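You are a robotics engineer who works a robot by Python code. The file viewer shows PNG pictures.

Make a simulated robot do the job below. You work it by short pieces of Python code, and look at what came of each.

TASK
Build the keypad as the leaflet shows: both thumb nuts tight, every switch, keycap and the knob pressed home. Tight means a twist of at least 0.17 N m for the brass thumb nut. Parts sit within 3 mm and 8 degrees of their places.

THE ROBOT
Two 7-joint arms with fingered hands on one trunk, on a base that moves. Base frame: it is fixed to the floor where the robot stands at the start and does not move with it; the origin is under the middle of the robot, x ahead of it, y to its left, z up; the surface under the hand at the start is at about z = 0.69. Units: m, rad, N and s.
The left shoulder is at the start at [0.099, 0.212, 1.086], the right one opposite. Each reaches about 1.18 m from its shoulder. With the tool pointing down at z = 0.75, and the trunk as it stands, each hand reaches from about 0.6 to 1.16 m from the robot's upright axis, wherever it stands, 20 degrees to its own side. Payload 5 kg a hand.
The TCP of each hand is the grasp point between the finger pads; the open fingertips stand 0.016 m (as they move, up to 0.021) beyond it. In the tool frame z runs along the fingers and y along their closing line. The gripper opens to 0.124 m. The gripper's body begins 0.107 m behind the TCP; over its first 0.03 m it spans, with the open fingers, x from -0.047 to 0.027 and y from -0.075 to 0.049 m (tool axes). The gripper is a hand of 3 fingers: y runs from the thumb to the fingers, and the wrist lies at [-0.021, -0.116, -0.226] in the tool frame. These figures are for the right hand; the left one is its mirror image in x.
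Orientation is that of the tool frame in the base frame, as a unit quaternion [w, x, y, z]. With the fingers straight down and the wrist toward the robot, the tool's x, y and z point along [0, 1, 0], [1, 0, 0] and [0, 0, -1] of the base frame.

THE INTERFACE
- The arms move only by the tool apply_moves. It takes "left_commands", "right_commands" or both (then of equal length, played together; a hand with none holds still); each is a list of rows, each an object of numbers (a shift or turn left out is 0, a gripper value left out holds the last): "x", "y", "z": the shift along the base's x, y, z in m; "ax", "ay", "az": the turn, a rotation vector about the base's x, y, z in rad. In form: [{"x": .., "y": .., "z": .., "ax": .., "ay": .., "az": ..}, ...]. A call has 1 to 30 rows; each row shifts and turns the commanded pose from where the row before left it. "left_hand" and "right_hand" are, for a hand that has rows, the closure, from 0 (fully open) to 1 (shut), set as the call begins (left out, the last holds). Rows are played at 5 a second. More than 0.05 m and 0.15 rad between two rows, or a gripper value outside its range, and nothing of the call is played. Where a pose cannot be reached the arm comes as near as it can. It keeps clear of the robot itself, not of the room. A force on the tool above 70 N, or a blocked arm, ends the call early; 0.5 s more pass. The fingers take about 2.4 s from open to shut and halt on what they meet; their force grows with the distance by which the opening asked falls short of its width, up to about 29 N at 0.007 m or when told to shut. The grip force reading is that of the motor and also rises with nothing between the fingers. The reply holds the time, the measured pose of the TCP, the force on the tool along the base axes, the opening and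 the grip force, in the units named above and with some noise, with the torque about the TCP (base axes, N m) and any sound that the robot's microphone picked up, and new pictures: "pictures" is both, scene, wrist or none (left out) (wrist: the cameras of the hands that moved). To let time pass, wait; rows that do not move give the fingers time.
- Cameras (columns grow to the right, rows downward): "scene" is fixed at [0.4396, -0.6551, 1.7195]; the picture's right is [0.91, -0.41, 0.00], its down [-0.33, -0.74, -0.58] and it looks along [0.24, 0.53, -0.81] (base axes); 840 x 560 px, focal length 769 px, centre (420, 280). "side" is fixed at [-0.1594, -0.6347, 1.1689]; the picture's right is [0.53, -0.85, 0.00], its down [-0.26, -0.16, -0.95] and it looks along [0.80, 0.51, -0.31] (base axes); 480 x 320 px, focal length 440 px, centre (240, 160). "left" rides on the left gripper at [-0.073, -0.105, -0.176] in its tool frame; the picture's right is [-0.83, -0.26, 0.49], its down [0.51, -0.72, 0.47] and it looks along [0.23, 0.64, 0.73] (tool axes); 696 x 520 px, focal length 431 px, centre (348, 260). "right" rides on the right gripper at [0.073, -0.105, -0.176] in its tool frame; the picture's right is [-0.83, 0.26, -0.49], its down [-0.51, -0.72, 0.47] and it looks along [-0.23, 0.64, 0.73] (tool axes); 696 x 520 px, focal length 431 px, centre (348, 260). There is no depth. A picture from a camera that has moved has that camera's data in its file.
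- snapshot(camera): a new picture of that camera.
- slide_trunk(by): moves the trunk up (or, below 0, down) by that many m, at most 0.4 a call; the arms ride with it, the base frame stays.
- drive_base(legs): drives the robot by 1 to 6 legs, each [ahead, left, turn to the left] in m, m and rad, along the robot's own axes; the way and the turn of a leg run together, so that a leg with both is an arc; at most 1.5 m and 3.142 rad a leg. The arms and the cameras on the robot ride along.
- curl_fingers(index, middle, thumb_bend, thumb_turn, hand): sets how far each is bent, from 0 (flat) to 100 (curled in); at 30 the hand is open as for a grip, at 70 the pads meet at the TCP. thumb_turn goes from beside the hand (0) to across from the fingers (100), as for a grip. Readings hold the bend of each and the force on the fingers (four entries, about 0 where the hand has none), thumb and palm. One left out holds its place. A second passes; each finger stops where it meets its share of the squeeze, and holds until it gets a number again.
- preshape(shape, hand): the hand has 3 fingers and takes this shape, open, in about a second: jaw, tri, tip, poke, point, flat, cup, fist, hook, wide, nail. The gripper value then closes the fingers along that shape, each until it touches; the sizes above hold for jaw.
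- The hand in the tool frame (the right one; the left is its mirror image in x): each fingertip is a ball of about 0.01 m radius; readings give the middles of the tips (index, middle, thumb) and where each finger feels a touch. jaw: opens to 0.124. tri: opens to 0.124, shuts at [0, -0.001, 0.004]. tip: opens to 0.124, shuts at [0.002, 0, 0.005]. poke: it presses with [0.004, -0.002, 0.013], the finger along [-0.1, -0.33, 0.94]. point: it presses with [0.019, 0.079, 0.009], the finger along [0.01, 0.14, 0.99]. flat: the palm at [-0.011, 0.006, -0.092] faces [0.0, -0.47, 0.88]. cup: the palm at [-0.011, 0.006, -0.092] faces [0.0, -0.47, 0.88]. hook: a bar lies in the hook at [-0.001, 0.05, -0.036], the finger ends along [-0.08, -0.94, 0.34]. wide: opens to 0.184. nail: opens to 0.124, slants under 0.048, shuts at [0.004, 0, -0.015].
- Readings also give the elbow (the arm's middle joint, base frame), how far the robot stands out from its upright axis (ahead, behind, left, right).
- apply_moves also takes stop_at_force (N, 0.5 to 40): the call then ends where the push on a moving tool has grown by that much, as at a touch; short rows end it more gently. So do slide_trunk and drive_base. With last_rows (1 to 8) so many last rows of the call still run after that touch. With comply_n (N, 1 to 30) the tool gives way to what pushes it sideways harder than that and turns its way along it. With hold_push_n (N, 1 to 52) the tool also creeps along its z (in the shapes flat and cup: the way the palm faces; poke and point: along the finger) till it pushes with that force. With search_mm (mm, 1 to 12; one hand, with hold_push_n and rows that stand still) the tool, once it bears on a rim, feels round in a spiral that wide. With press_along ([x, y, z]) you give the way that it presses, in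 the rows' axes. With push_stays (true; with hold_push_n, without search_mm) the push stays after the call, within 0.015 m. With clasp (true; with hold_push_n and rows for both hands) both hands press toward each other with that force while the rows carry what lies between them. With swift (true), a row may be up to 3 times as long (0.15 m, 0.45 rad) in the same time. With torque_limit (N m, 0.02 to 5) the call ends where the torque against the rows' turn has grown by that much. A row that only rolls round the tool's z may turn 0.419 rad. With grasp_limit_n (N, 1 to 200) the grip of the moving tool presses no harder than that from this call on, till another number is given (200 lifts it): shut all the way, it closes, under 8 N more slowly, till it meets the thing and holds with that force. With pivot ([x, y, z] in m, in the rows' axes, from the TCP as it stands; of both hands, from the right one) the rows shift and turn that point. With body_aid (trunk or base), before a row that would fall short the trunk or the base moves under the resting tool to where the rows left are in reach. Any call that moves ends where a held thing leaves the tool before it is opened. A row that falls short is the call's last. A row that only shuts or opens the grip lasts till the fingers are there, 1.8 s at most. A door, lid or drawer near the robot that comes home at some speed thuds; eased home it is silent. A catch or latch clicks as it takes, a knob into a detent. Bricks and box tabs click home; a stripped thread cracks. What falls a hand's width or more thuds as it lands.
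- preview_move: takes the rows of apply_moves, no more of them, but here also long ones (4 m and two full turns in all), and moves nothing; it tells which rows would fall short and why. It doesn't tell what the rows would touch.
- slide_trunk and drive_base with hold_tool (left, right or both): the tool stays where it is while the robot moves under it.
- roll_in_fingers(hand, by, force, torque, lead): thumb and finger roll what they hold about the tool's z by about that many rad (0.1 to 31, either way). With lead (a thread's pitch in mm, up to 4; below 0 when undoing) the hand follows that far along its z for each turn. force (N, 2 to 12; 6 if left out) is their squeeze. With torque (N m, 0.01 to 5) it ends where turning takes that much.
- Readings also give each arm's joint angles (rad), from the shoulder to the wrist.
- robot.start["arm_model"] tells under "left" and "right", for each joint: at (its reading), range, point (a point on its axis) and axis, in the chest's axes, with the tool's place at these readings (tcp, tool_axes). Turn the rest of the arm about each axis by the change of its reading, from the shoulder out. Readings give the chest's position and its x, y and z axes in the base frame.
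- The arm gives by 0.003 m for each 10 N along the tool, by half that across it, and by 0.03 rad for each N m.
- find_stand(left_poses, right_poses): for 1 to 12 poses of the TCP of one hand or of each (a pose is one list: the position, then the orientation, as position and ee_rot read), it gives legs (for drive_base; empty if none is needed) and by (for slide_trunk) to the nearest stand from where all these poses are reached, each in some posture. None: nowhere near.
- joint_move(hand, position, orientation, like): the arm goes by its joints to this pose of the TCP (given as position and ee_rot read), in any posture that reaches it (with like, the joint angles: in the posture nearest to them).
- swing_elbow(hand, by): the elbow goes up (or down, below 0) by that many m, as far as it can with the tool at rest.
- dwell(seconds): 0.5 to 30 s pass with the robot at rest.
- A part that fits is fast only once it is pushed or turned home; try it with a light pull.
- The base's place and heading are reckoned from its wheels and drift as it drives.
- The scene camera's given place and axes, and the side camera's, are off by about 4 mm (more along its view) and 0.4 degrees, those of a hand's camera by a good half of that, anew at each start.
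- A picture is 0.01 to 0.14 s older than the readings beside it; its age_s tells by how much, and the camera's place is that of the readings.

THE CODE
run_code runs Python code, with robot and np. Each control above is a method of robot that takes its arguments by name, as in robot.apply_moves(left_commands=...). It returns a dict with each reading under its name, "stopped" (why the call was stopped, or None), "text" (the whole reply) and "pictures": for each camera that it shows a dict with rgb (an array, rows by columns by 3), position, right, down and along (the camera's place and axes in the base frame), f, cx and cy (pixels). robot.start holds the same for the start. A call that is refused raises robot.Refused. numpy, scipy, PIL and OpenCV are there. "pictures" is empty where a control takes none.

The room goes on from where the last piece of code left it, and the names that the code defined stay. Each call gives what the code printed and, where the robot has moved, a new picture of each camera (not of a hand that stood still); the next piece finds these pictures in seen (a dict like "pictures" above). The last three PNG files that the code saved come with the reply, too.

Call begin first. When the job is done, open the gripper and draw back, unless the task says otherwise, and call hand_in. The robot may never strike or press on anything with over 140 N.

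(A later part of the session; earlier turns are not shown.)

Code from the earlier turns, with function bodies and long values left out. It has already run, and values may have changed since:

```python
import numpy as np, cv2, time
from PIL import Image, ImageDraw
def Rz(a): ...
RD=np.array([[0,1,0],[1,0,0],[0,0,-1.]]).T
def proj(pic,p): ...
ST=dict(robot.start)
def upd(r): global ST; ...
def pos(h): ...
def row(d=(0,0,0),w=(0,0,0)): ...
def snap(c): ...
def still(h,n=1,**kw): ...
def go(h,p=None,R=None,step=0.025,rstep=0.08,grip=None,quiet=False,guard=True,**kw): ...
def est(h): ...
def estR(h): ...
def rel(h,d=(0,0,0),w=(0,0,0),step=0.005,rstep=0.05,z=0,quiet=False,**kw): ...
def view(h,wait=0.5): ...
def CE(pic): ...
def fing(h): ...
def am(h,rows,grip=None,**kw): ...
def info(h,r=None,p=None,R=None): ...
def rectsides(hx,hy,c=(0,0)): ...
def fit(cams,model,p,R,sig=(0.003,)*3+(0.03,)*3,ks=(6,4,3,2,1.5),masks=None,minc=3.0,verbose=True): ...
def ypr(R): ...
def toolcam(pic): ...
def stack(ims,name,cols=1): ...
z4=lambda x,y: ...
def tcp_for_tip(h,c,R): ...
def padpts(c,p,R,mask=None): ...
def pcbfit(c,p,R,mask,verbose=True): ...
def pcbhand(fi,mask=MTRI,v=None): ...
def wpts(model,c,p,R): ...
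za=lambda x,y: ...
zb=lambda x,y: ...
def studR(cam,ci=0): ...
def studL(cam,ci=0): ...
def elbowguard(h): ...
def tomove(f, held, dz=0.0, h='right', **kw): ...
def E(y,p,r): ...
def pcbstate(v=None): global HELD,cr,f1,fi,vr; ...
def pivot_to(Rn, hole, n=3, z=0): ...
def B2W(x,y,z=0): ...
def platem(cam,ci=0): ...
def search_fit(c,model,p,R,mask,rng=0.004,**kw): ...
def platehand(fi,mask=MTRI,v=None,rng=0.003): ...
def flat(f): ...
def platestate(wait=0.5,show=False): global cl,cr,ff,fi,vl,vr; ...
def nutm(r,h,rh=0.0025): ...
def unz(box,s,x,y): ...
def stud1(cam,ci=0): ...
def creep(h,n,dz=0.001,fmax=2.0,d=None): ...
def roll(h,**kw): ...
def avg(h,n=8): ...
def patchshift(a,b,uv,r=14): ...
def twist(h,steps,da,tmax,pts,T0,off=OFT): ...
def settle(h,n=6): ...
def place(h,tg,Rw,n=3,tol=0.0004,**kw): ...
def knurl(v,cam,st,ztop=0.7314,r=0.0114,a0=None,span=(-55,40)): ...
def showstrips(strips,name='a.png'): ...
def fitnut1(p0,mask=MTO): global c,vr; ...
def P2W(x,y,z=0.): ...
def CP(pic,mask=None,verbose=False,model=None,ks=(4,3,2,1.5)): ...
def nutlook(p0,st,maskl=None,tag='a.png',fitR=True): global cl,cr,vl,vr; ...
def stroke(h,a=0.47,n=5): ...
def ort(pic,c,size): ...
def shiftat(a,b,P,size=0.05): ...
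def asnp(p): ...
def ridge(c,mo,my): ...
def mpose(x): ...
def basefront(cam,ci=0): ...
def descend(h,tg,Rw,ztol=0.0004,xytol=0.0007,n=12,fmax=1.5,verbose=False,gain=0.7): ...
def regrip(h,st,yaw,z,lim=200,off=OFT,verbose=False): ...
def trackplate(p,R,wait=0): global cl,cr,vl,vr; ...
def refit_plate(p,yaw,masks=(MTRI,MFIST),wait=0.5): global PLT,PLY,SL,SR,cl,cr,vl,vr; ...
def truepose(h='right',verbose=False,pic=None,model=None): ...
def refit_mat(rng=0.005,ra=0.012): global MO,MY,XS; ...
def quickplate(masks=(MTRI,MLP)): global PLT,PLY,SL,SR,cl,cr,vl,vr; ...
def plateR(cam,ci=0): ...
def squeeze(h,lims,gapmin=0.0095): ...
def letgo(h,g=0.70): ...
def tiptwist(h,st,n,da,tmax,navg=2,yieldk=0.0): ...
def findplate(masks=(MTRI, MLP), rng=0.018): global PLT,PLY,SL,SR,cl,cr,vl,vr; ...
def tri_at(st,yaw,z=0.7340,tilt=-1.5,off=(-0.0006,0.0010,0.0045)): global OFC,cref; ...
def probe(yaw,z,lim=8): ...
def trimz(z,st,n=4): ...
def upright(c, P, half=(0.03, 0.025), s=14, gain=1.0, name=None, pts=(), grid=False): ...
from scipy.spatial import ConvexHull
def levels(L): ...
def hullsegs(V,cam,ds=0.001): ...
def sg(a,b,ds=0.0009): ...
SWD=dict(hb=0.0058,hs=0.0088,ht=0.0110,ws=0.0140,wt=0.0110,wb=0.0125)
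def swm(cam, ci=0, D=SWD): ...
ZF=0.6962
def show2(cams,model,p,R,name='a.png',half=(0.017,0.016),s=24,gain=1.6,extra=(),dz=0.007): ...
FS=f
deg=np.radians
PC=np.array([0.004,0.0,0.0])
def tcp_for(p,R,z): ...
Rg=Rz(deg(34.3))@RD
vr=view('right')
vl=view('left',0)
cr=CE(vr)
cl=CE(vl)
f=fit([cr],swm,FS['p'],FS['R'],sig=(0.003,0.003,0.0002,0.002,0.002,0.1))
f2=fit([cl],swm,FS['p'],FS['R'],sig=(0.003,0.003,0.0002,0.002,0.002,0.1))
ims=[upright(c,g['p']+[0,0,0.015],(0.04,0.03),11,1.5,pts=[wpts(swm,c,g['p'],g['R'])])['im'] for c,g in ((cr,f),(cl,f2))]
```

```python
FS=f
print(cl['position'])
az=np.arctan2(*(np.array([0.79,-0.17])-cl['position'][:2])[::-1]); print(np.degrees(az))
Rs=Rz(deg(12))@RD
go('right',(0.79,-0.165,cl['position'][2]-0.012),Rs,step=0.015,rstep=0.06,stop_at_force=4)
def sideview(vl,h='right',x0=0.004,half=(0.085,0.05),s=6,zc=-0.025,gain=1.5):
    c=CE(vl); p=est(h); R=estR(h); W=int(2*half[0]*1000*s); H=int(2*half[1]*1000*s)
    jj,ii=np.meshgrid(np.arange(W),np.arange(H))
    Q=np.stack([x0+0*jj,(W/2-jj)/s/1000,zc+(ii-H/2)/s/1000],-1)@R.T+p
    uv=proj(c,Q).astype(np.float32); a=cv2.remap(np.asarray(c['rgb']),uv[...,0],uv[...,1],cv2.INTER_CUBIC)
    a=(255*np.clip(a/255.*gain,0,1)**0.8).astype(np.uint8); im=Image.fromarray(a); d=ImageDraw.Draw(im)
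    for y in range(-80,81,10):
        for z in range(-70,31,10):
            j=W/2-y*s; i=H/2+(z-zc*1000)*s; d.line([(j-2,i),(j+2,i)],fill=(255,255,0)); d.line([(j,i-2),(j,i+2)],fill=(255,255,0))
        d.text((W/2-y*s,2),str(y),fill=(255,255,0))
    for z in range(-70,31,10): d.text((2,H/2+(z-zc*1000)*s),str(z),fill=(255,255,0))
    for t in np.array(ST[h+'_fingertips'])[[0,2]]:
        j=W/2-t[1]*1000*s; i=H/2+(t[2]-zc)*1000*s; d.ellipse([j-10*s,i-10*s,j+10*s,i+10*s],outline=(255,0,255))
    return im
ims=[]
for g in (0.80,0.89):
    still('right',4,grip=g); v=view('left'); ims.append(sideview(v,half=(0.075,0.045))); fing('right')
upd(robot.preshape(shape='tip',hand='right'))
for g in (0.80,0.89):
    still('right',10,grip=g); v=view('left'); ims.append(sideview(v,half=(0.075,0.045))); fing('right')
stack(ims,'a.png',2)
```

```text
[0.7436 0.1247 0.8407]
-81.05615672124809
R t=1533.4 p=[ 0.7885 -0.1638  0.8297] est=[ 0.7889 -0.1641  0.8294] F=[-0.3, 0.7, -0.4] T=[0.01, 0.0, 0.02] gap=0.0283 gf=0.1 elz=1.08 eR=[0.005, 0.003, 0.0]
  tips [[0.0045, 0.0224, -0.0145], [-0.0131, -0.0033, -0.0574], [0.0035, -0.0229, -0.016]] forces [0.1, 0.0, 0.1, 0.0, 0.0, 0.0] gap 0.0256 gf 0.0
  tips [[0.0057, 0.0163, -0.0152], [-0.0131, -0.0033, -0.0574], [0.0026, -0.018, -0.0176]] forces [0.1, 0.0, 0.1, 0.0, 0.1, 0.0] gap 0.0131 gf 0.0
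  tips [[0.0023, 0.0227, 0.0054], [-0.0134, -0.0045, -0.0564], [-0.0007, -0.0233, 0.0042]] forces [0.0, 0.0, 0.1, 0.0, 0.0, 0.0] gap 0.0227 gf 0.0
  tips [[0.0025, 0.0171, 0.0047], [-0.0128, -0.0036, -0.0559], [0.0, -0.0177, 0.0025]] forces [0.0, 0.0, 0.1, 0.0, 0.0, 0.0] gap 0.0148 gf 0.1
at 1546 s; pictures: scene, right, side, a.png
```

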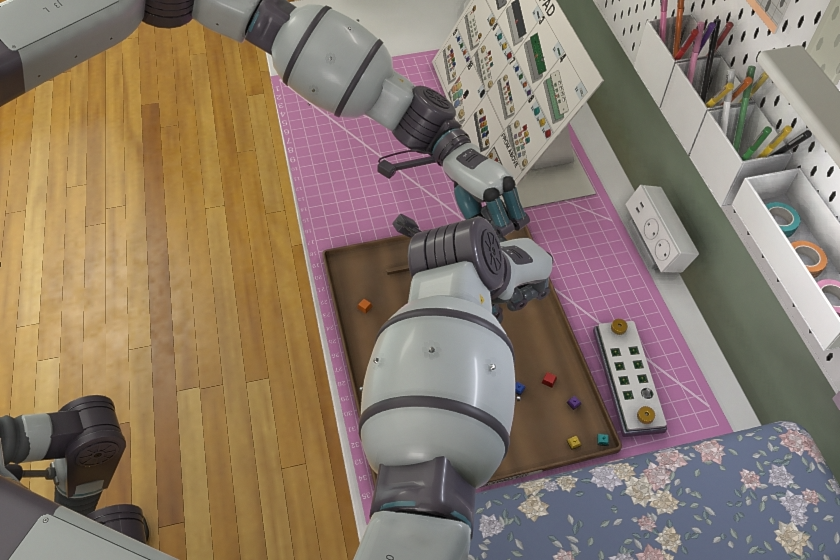

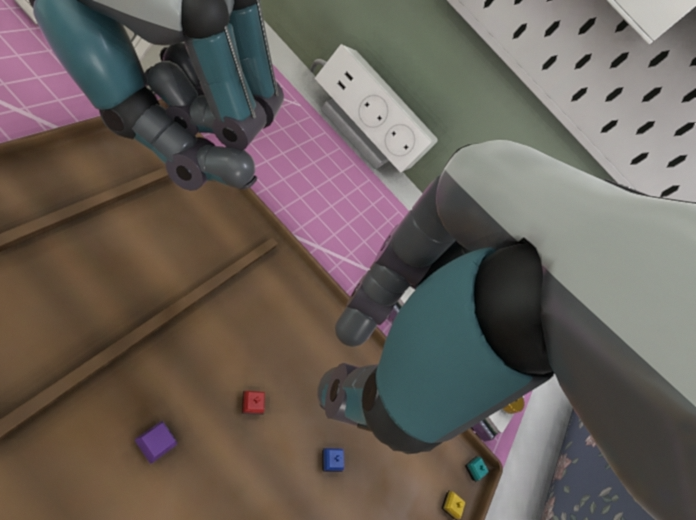

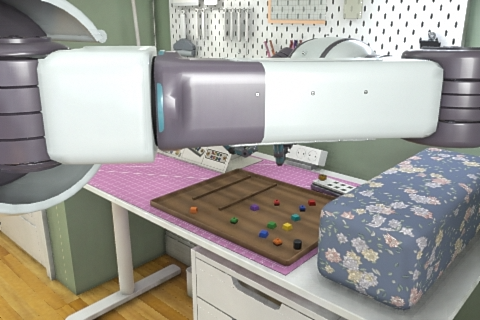

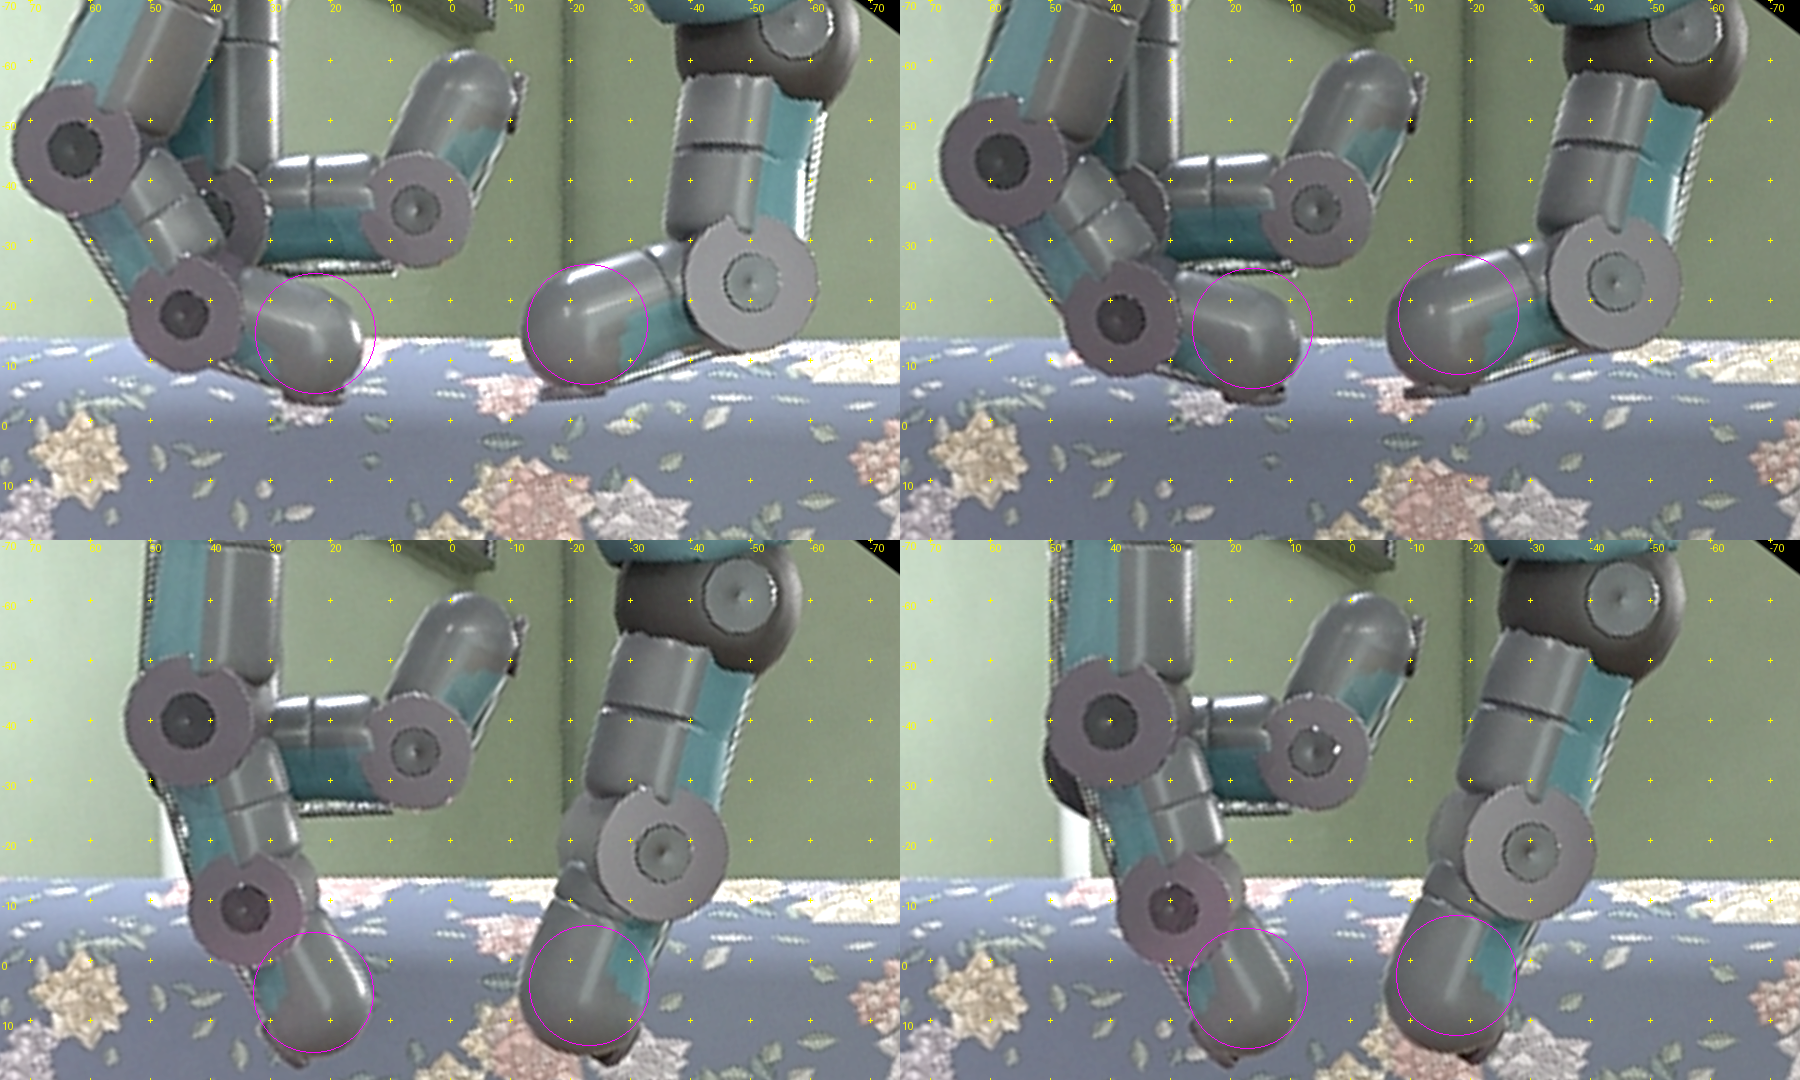

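```python
upd(robot.preshape(shape='nail',hand='right')); still('right',10,grip=0.83); fing('right')
Rg=Rz(deg(33.6))@RD
go('right',tcp_for(FS['p'],Rg,0.716),Rg,step=0.015,rstep=0.06,stop_at_force=4)
vr=view('right'); cr=CE(vr)
f=fit([cr],swm,FS['p'],FS['R'],sig=(0.003,0.003,0.0002,0.002,0.002,0.1))
print('in tool',estR('right').T@(f['p']-est('right')))
go('right',tcp_for(f['p'],Rg,0.6995),Rg,step=0.004,stop_at_force=2)
vr=view('right'); vl=view('left',0); cr=CE(vr); cl=CE(vl)
ims=[upright(c,f['p']+[0,0,0.01],(0.03,0.02),15,1.5,pts=[wpts(swm,c,f['p'],f['R'])])['im'] for c in (cr,cl)]
stack(ims,'a.png',2); fing('right')
```

```text
tips [[0.0048, 0.0212, -0.0139], [-0.0134, -0.004, -0.058], [0.0026, -0.0207, -0.0163]] forces [0.0, 0.0, 0.0, 0.1, 0.0, 0.1] gap 0.0203 gf 0.1
R t=1555.9 p=[ 0.7933 -0.1587  0.7136] est=[ 0.7929 -0.1586  0.7142] F=[0.0, -0.7, -0.1] T=[0.05, 0.0, 0.01] gap=0.0207 gf=0.0 elz=1.03 eR=[-0.001, 0.003, -0.004]
  fit p [ 0.7898 -0.1535  0.6963] ypr [32.97 -0.   -0.  ] dx [ 0.   1.5 -0.   0.1 -0.  -4.7] inl 61/90 med 0.17 sd [ 0.16  0.09  0.2   2.    2.   18.32]
in tool [0.006  0.0002 0.0179]
R t=1557.6 p=[ 0.7916 -0.1555  0.7011] est=[ 0.7918 -0.1562  0.7002] F=[0.2, -0.4, 0.1] T=[-0.01, -0.03, 0.02] gap=0.0207 gf=0.0 elz=1.03 eR=[-0.003, 0.004, 0.003]
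  tips [[0.0048, 0.0212, -0.0139], [-0.0134, -0.004, -0.058], [0.0026, -0.0207, -0.0163]] forces [0.0, 0.1, 0.0, 0.0, 0.0, 0.1] gap 0.0207 gf 0.0
at 1558 s; pictures: scene, right, side, a.png
```

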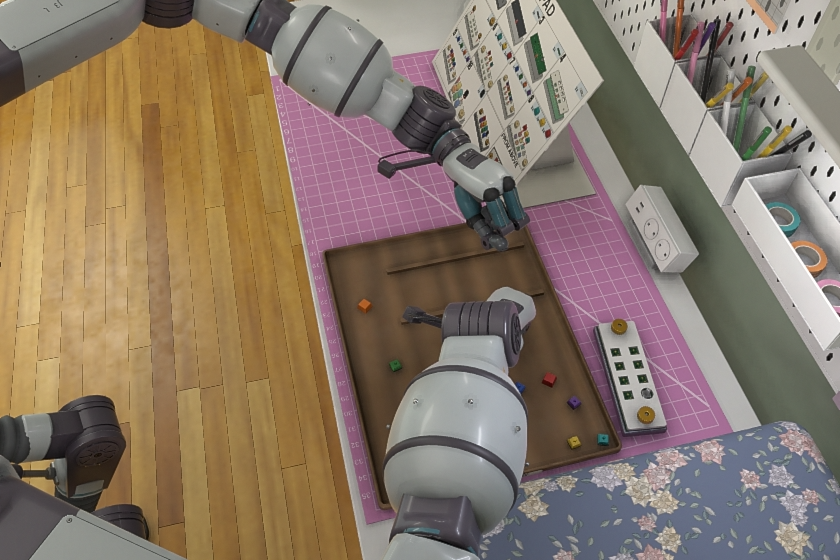

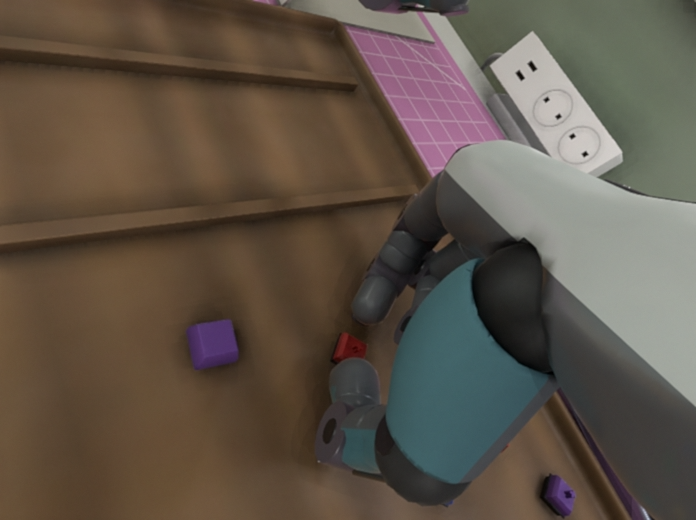

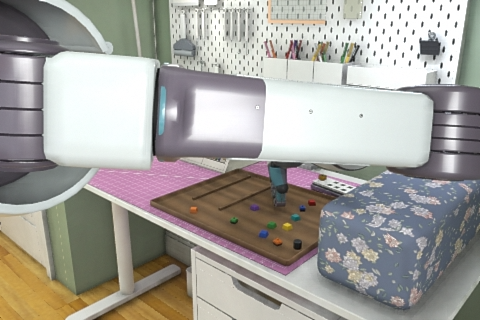

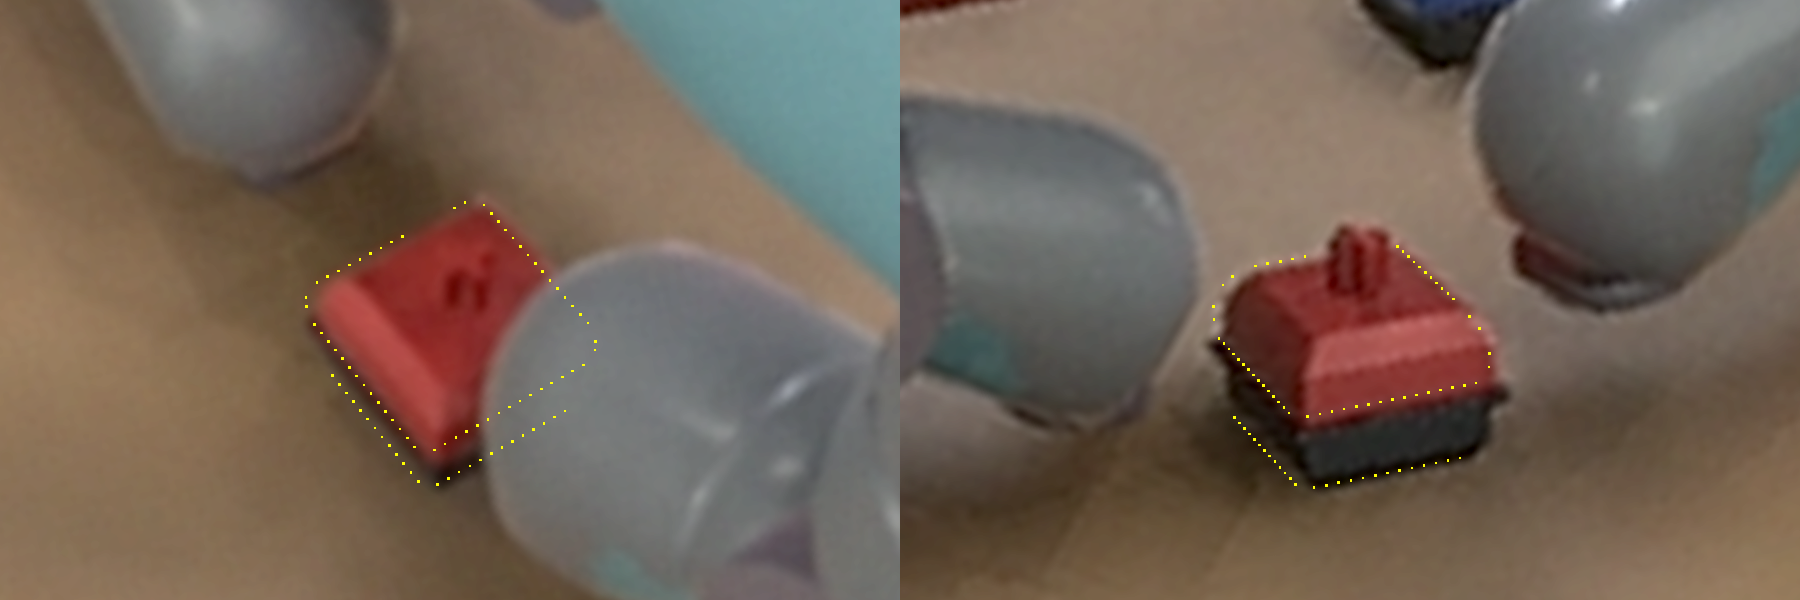

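```python
VL=[vl]; VR=[vr]; ZS=[est('right')[2]]
r=still('right',3); F0=np.array(ST['right_mean force'])
for i in range(14):
    r=am('right',[row((0,0,-0.001)),row(),row(),row()])
    F=np.array(ST['right_mean force'])-F0
    VL.append(view('left',0)); VR.append(view('right',0)); ZS.append(est('right')[2])
    print(i,'z=%.4f %.4f'%(est('right')[2],pos('right')[2]),np.round(F,2),ST['right_finger forces'])
    if F[2]>0.8 or r['stopped'] or max(ST['right_finger forces'])>0.6: break
ims=[upright(CE(v),f['p']+[0,0,0.01],(0.03,0.02),15,1.5)['im'] for v in (VR[-1],VL[-1])]
stack(ims,'a.png',2)
```

```text
0 z=0.6989 0.6984 [ 0.21 -0.05 -0.19] [0.1, 0.1, 0.0, 0.0, 0.0, 0.1]
1 z=0.6980 0.6982 [ 0.14  0.28 -0.05] [0.0, 0.0, 0.0, 0.1, 0.0, 0.0]
2 z=0.6972 0.6978 [0.14 0.02 0.05] [0.0, 0.0, 0.0, 0.1, 0.0, 0.1]
3 z=0.6963 0.6965 [0.26 0.4  0.12] [0.1, 0.1, 0.0, 0.1, 0.0, 0.0]
4 z=0.6952 0.6951 [ 0.07  0.15 -0.15] [0.1, 0.1, 0.0, 0.0, 0.1, 0.1]
5 z=0.6944 0.6952 [ 0.04 -0.07  0.14] [0.0, 0.1, 0.0, 0.1, 0.0, 0.0]
6 z=0.6935 0.6941 [0.31 0.01 0.46] [0.0, 0.1, 0.1, 0.1, 0.0, 0.0]
7 z=0.6926 0.6932 [0.16 0.33 0.31] [0.6, 0.0, 0.0, 0.0, 0.0, 0.0]
8 z=0.6918 0.6929 [0.9  0.08 1.73] [1.7, 0.0, 0.0, 0.0, 0.1, 0.0]
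at 1567 s; pictures: scene, right, side, a.png
```

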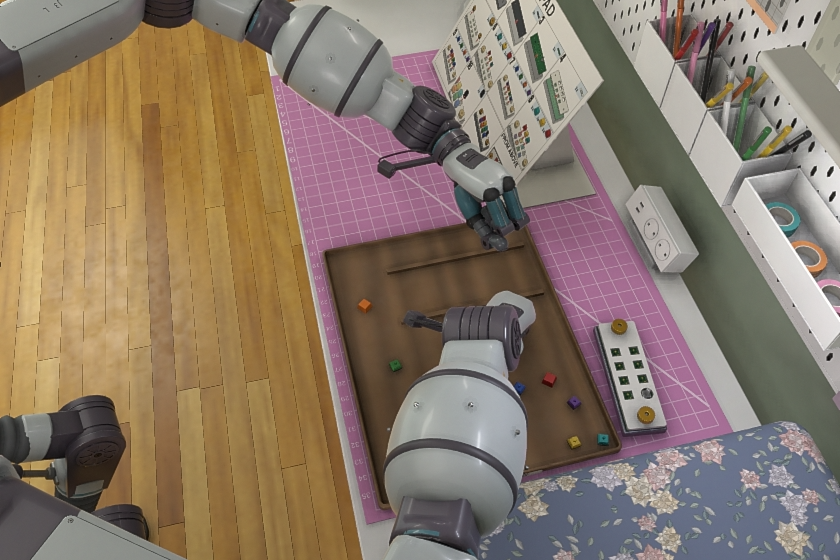

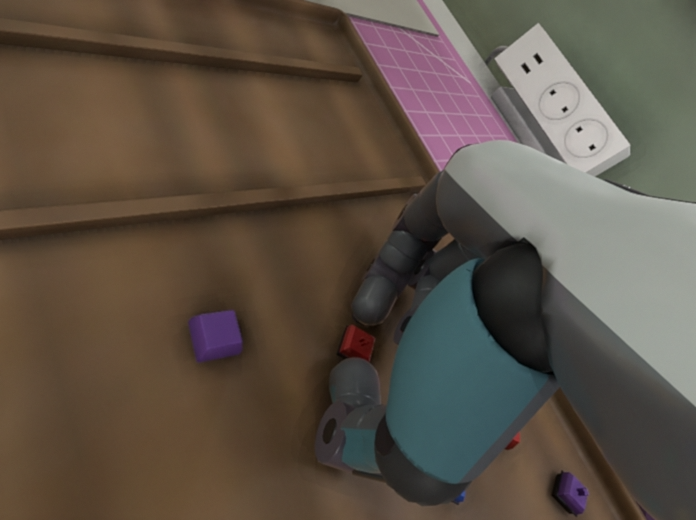

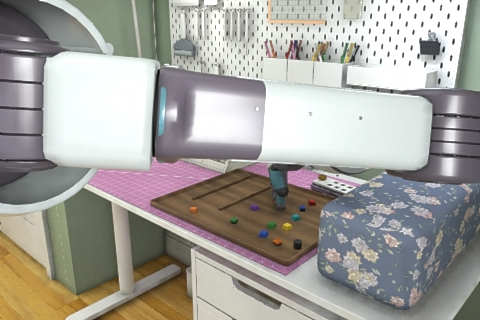

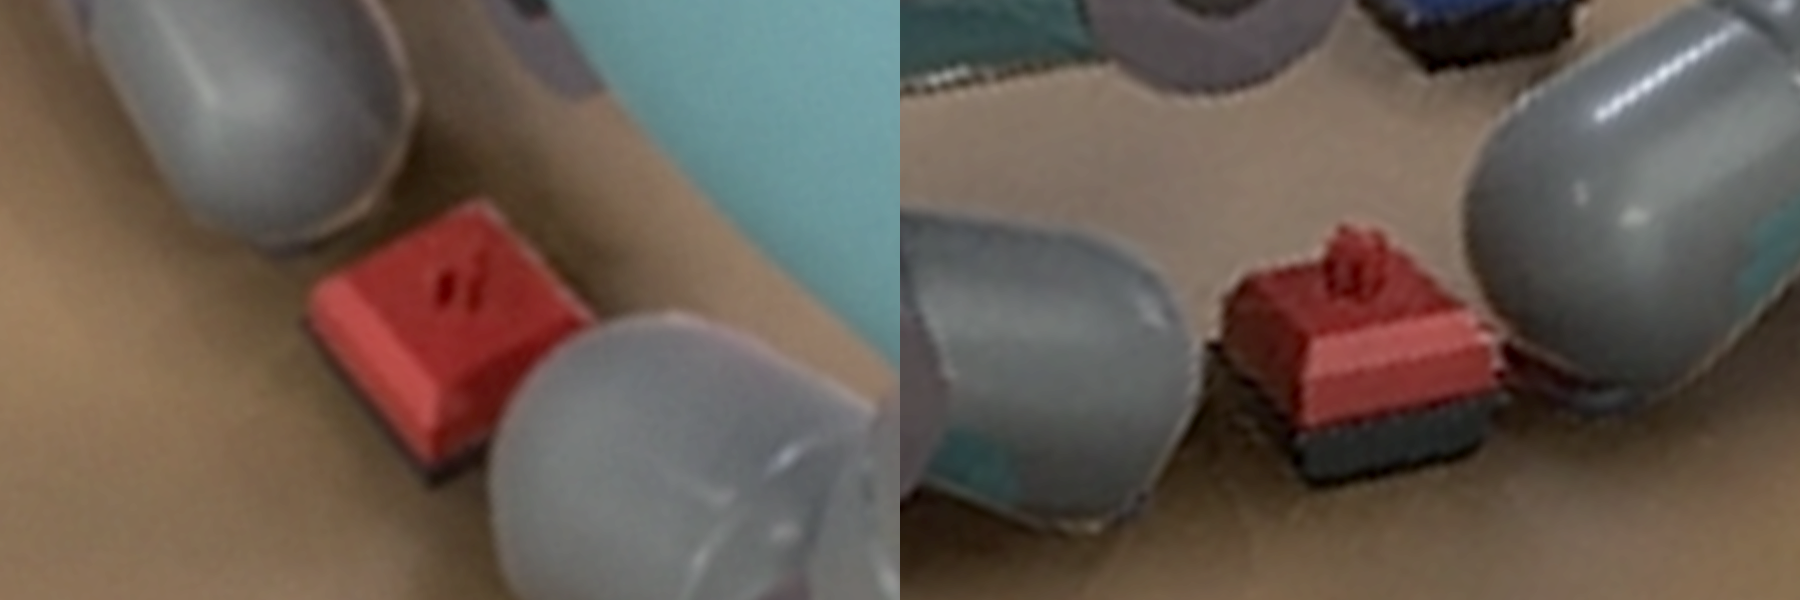

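```python
def intool(v,model,z,p0=(0.004,0),mask=None,ks=(6,4,3,2,1.5),yaw=0.,sigz=0.0001,sigt=0.002,verbose=True):
    # part pose in a tool-aligned upright frame (x along the tool's y, y along the tool's x, z up), origin at the TCP
    ct=toolcam(v); c=dict(ct); c['position']=RD@ct['position']
    for k in ('right','down','along'): c[k]=RD@ct[k]
    f=fit([c],model,np.array([p0[1],p0[0],z]),Rz(yaw),sig=(0.003,0.003,sigz,sigt,sigt,0.1),masks=[mask],ks=ks,verbose=verbose); f['c']=c
    return f
def fingermask(v,grow=1.0):
    # the two distal links, from the tip readings
    ct=toolcam(v); m=np.zeros((520,696),np.uint8); t=v['tips']
    for i,r,d in ((0,0.0092,(0,0.022,-0.004)),(2,0.0112,(0,-0.026,-0.008))):
        for s in np.linspace(0,1,8):
            q=t[i]+s*np.array(d); u=proj(ct,q); rr=431*r/np.linalg.norm(q-ct['position'])+grow
            cv2.circle(m,(int(round(u[0])),int(round(u[1]))),int(round(rr)),1,-1)
    return m>0
g=intool(VR[-1],swm,0.0032,mask=fingermask(VR[-1]))
rel('right',(0,0,0.009),step=0.003); rel('right',(0,0,-0.002),step=0.001)
vr=view('right'); vl=view('left',0)
g=intool(vr,swm,ZF-est('right')[2],mask=fingermask(vr))
ims=[upright(g['c'],g['p']+[0,0,0.01],(0.03,0.02),15,1.5,pts=[wpts(swm,g['c'],g['p'],g['R'])])['im'],upright(CE(vl),f['p']+[0,0,0.01],(0.03,0.02),15,1.5)['im']]
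stack(ims,'a.png',2)
```

```text
fit p [0.0006 0.0029 0.0032] ypr [ 0.8 -0.  -0. ] dx [ 0.6 -1.1  0.  -0.  -0.  13.9] inl 31/63 med 0.55 sd [ 0.15  0.12  0.1   2.    2.   22.45]
R t=1567.8 p=[ 0.7925 -0.1568  0.7004] est=[ 0.7923 -0.1568  0.7008] F=[-0.1, -0.4, -1.2] T=[-0.02, -0.01, 0.01] gap=0.0207 gf=0.0 elz=1.02
R t=1568.6 p=[ 0.7934 -0.1582  0.6978] est=[ 0.7925 -0.157   0.6986] F=[0.3, 0.1, 0.7] T=[0.06, -0.02, -0.02] gap=0.0207 gf=0.0 elz=1.03
  fit p [ 0.0005  0.0036 -0.0024] ypr [-0.21 -0.   -0.01] dx [ 0.5 -0.4  0.  -0.1 -0.  -3.6] inl 50/59 med 0.19 sd [ 0.16  0.09  0.1   2.    2.   20.14]
at 1569 s; pictures: scene, right, side, a.png
```

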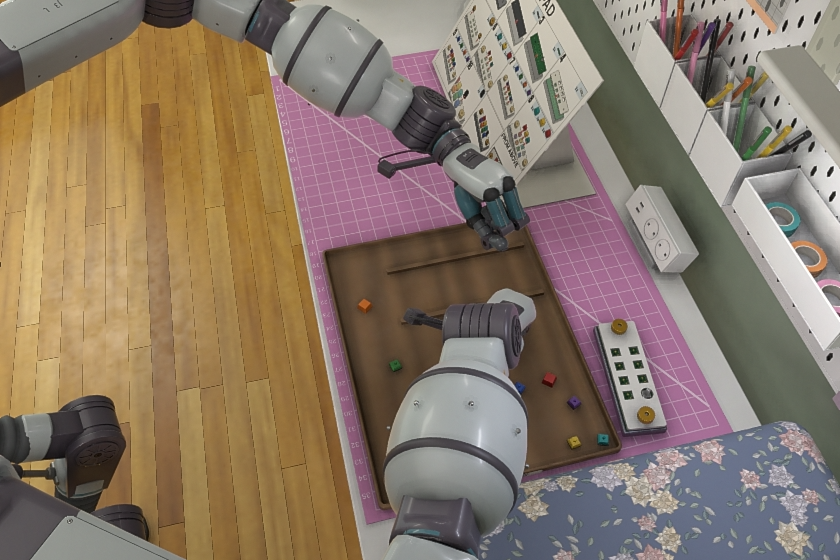

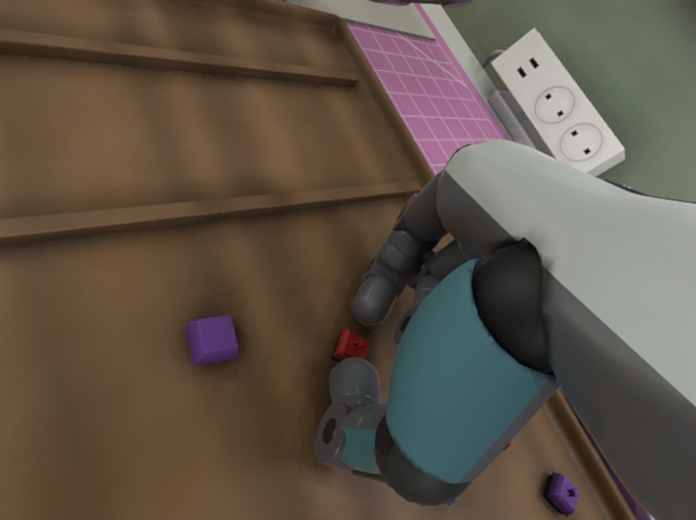

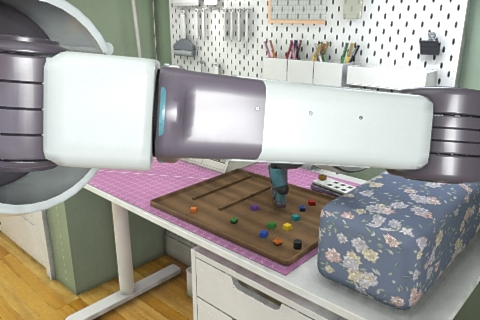

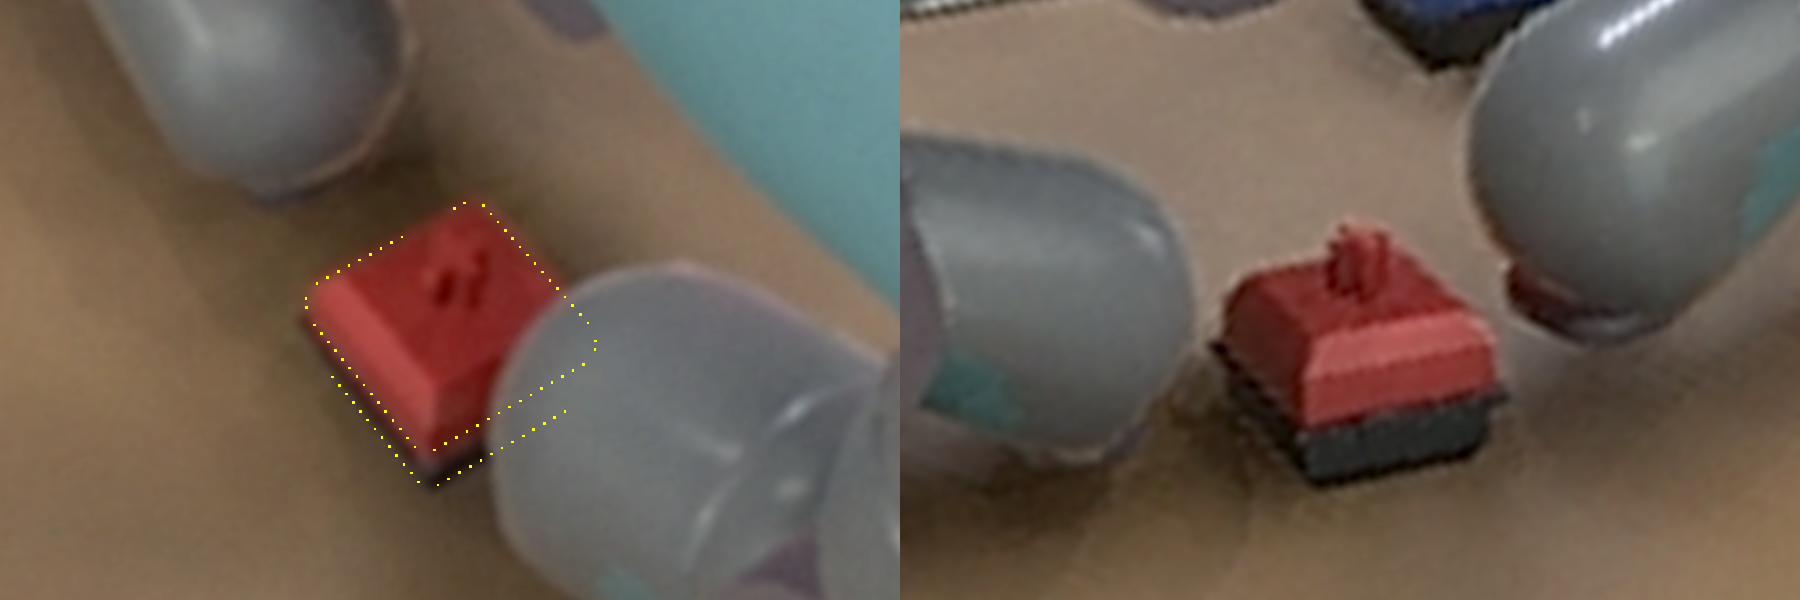

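```python
rel('right',(0,0,0.001),step=0.001)
still('right',3,grip=0.89)
def two(P,s=13,half=(0.03,0.02),gain=1.5):
    vr=view('right'); vl=view('left',0)
    return [upright(CE(v),P,half,s,gain)['im'] for v in (vr,vl)],vr,vl
P=f['p']+[0,0,0.01]
i1,vr,vl=two(P)
r=still('right',8,grip=1.0,grasp_limit_n=4); info('right',r); fing('right'); print(r.get('right_touch'))
i2,vr,vl=two(P)
stack(i1+i2,'a.png',2)
```

```text
R t=1569.4 p=[ 0.793  -0.1572  0.6993] est=[ 0.7926 -0.1571  0.6996] F=[-0.4, -0.8, 0.1] T=[0.02, 0.01, -0.01] gap=0.0207 gf=0.1 elz=1.03
R t=1573.3 p=[ 0.793  -0.1572  0.6997] est=[ 0.7926 -0.1571  0.6996] F=[-0.1, -0.1, -0.8] T=[-0.03, -0.02, 0.01] gap=0.0066 gf=3.4 elz=1.03 |left_mean force: [-0.12, 0.21, -0.1] |right_mean force: [-0.12, 0.02, 0.15] |right_touch: [[-0.0001, 0.0062, -0.0062], None, [-0.0019, -0.0075, -0.0054]]
  tips [[0.0059, 0.0139, -0.014], [-0.0134, -0.004, -0.0664], [0.0032, -0.0139, -0.0163]] forces [4.6, 0.0, 0.1, 0.0, 4.7, 0.0] gap 0.0066 gf 3.4
[[-0.0001, 0.0062, -0.0062], None, [-0.0019, -0.0075, -0.0054]]
at 1574 s; pictures: scene, right, side, a.png
```

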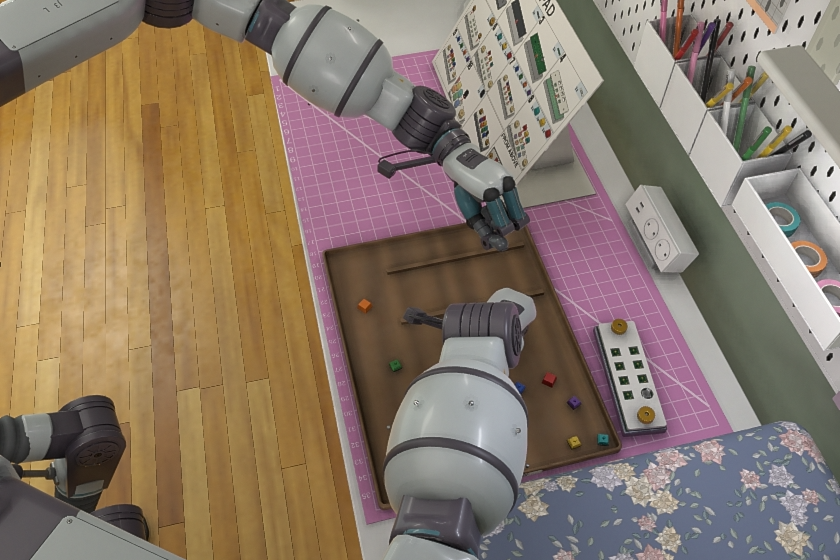

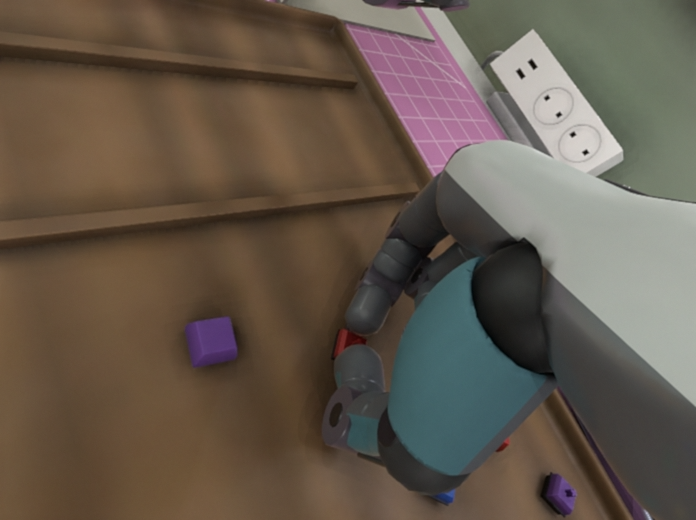

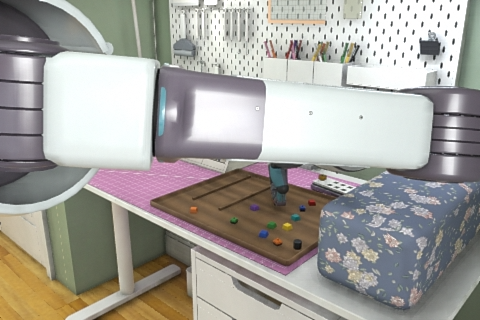

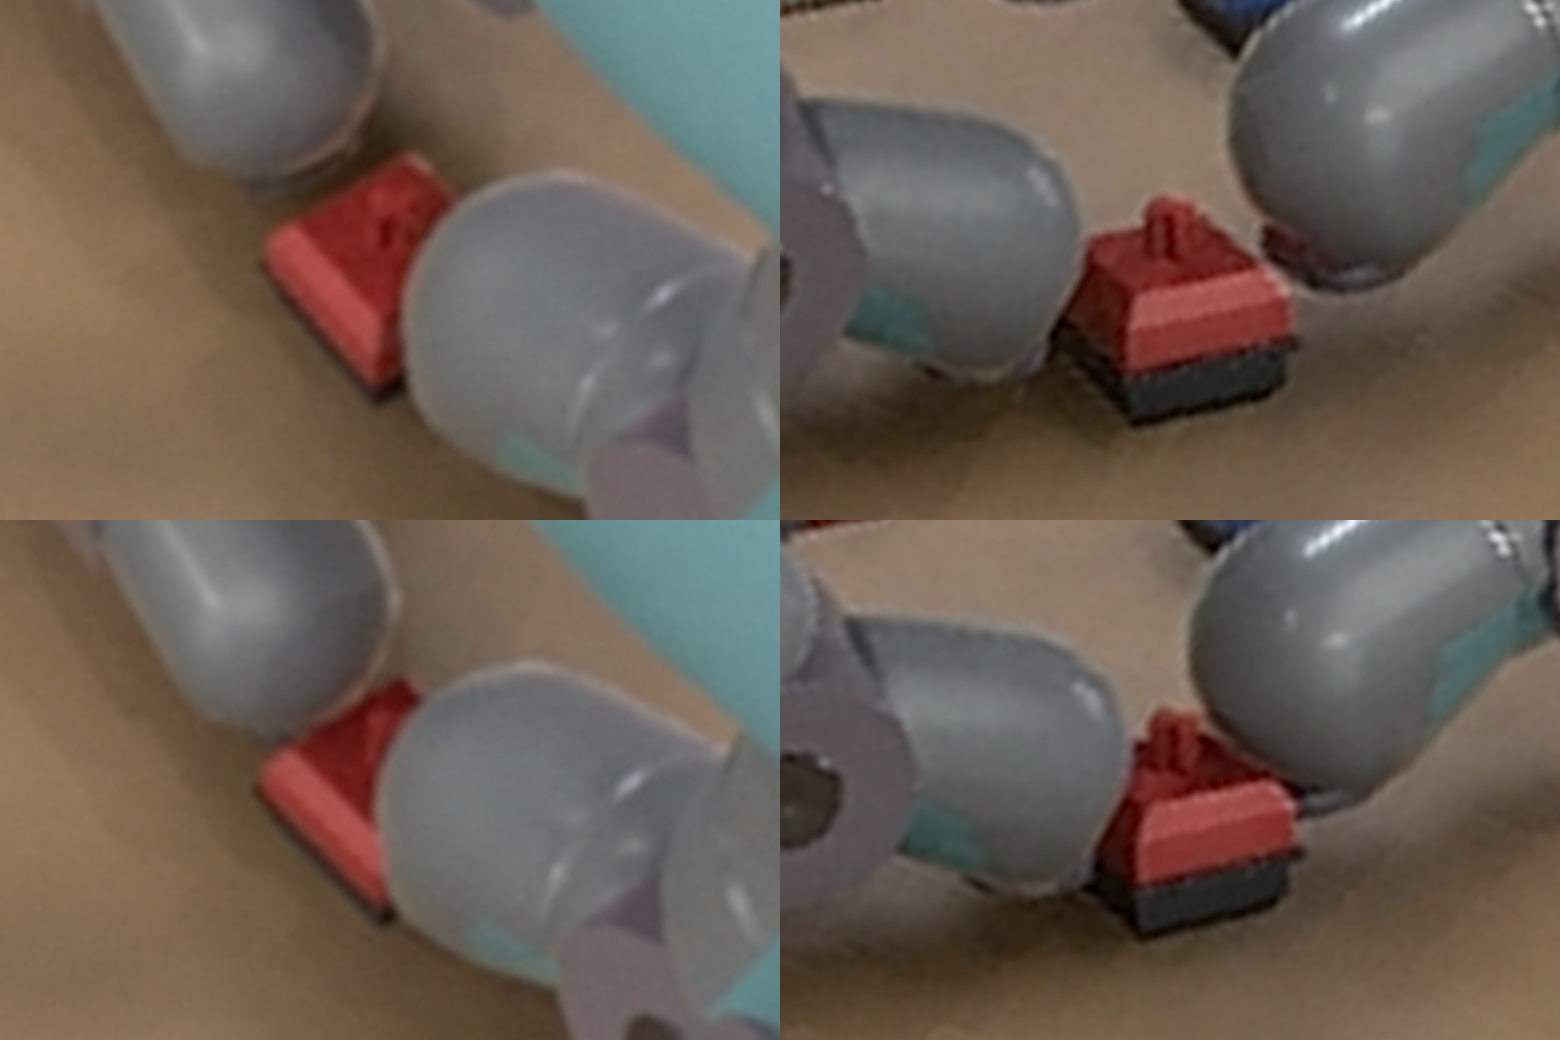

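```python
def fingermask2(c,h='right',grow=1.0,tips=None,p=None,R=None):
    # the right hand's distal links as seen by any camera c
    m=np.zeros((520,696),np.uint8); t=np.array(ST[h+'_fingertips']) if tips is None else tips
    p=est(h) if p is None else p; R=estR(h) if R is None else R
    for i,r,d in ((0,0.0090,(0,0.022,-0.004)),(2,0.0108,(0,-0.026,-0.008))):
        for s in np.linspace(0,1,8):
            q=p+R@(t[i]+s*np.array(d)); u=proj(c,q); rr=431*r/np.linalg.norm(q-c['position'])+grow
            cv2.circle(m,(int(round(u[0])),int(round(u[1]))),int(round(rr)),1,-1)
    return m>0
rel('right',(0,0,0.006),step=0.002); fing('right')
for k in range(2):
    vr=view('right',1.0); vl=view('left',0); cr=CE(vr); cl=CE(vl)
    g=intool(vr,swm,-0.0026,mask=fingermask(vr),sigz=0.0003,sigt=0.08)
    fl=fit([cl],swm,np.array([0.7895,-0.1535,0.7022]),Rz(deg(38)),sig=(0.002,0.002,0.002,0.1,0.1,0.1),masks=[fingermask2(cl)],ks=(4,3,2,1.5))
ims=[upright(g['c'],g['p']+[0,0,0.008],(0.025,0.018),18,1.5,pts=[wpts(swm,g['c'],g['p'],g['R'])])['im'],upright(cl,fl['p']+[0,0,0.008],(0.025,0.018),18,1.5,pts=[wpts(swm,cl,fl['p'],fl['R'])])['im']]
stack(ims,'a.png',2); fing('right')
```

```text
R t=1574.9 p=[ 0.7928 -0.1577  0.7054] est=[ 0.7926 -0.1572  0.7056] F=[-0.3, -0.2, 0.4] T=[0.02, 0.0, 0.02] gap=0.0066 gf=4.1 elz=1.03 |right_touch: [[-0.0008, 0.0069, -0.0059], None, [-0.0019, -0.0066, -0.006]]
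  tips [[0.0059, 0.0139, -0.014], [-0.0134, -0.004, -0.0664], [0.0032, -0.0139, -0.0163]] forces [4.7, 0.0, 0.0, 0.0, 4.7, 0.1] gap 0.0066 gf 4.1
  fit p [ 0.0003  0.0039 -0.0026] ypr [ 3.54  2.12 -2.96] dx [  0.3  -0.1  -0.  -52.7  35.5  62.8] inl 43/43 med 0.14 sd [ 0.39  0.2   0.3  25.59 66.77 28.55]
  fit p [ 0.7896 -0.1544  0.7022] ypr [38.86 -0.55 -1.35] dx [  0.1  -0.9   0.  -12.5 -22.2  14.9] inl 66/74 med 0.18 sd [ 0.43  1.6   0.8  25.41 32.34 42.18]
  fit p [ 0.0004  0.0039 -0.0026] ypr [ 3.87  1.77 -2.76] dx [  0.4  -0.1  -0.  -49.3  29.3  68.3] inl 42/43 med 0.10 sd [ 0.4   0.2   0.3  25.31 66.74 28.85]
  fit p [ 0.7896 -0.1545  0.7021] ypr [38.86 -0.77 -1.33] dx [  0.1  -1.   -0.1  -9.8 -24.9  14.9] inl 65/73 med 0.20 sd [ 0.43  1.61  0.8  25.57 33.64 42.57]
  tips [[0.0059, 0.0139, -0.014], [-0.0134, -0.004, -0.0664], [0.0032, -0.0139, -0.0163]] forces [4.7, 0.0, 0.0, 0.0, 4.7, 0.1] gap 0.0066 gf 3.7
at 1577 s; pictures: scene, right, side, a.png
```

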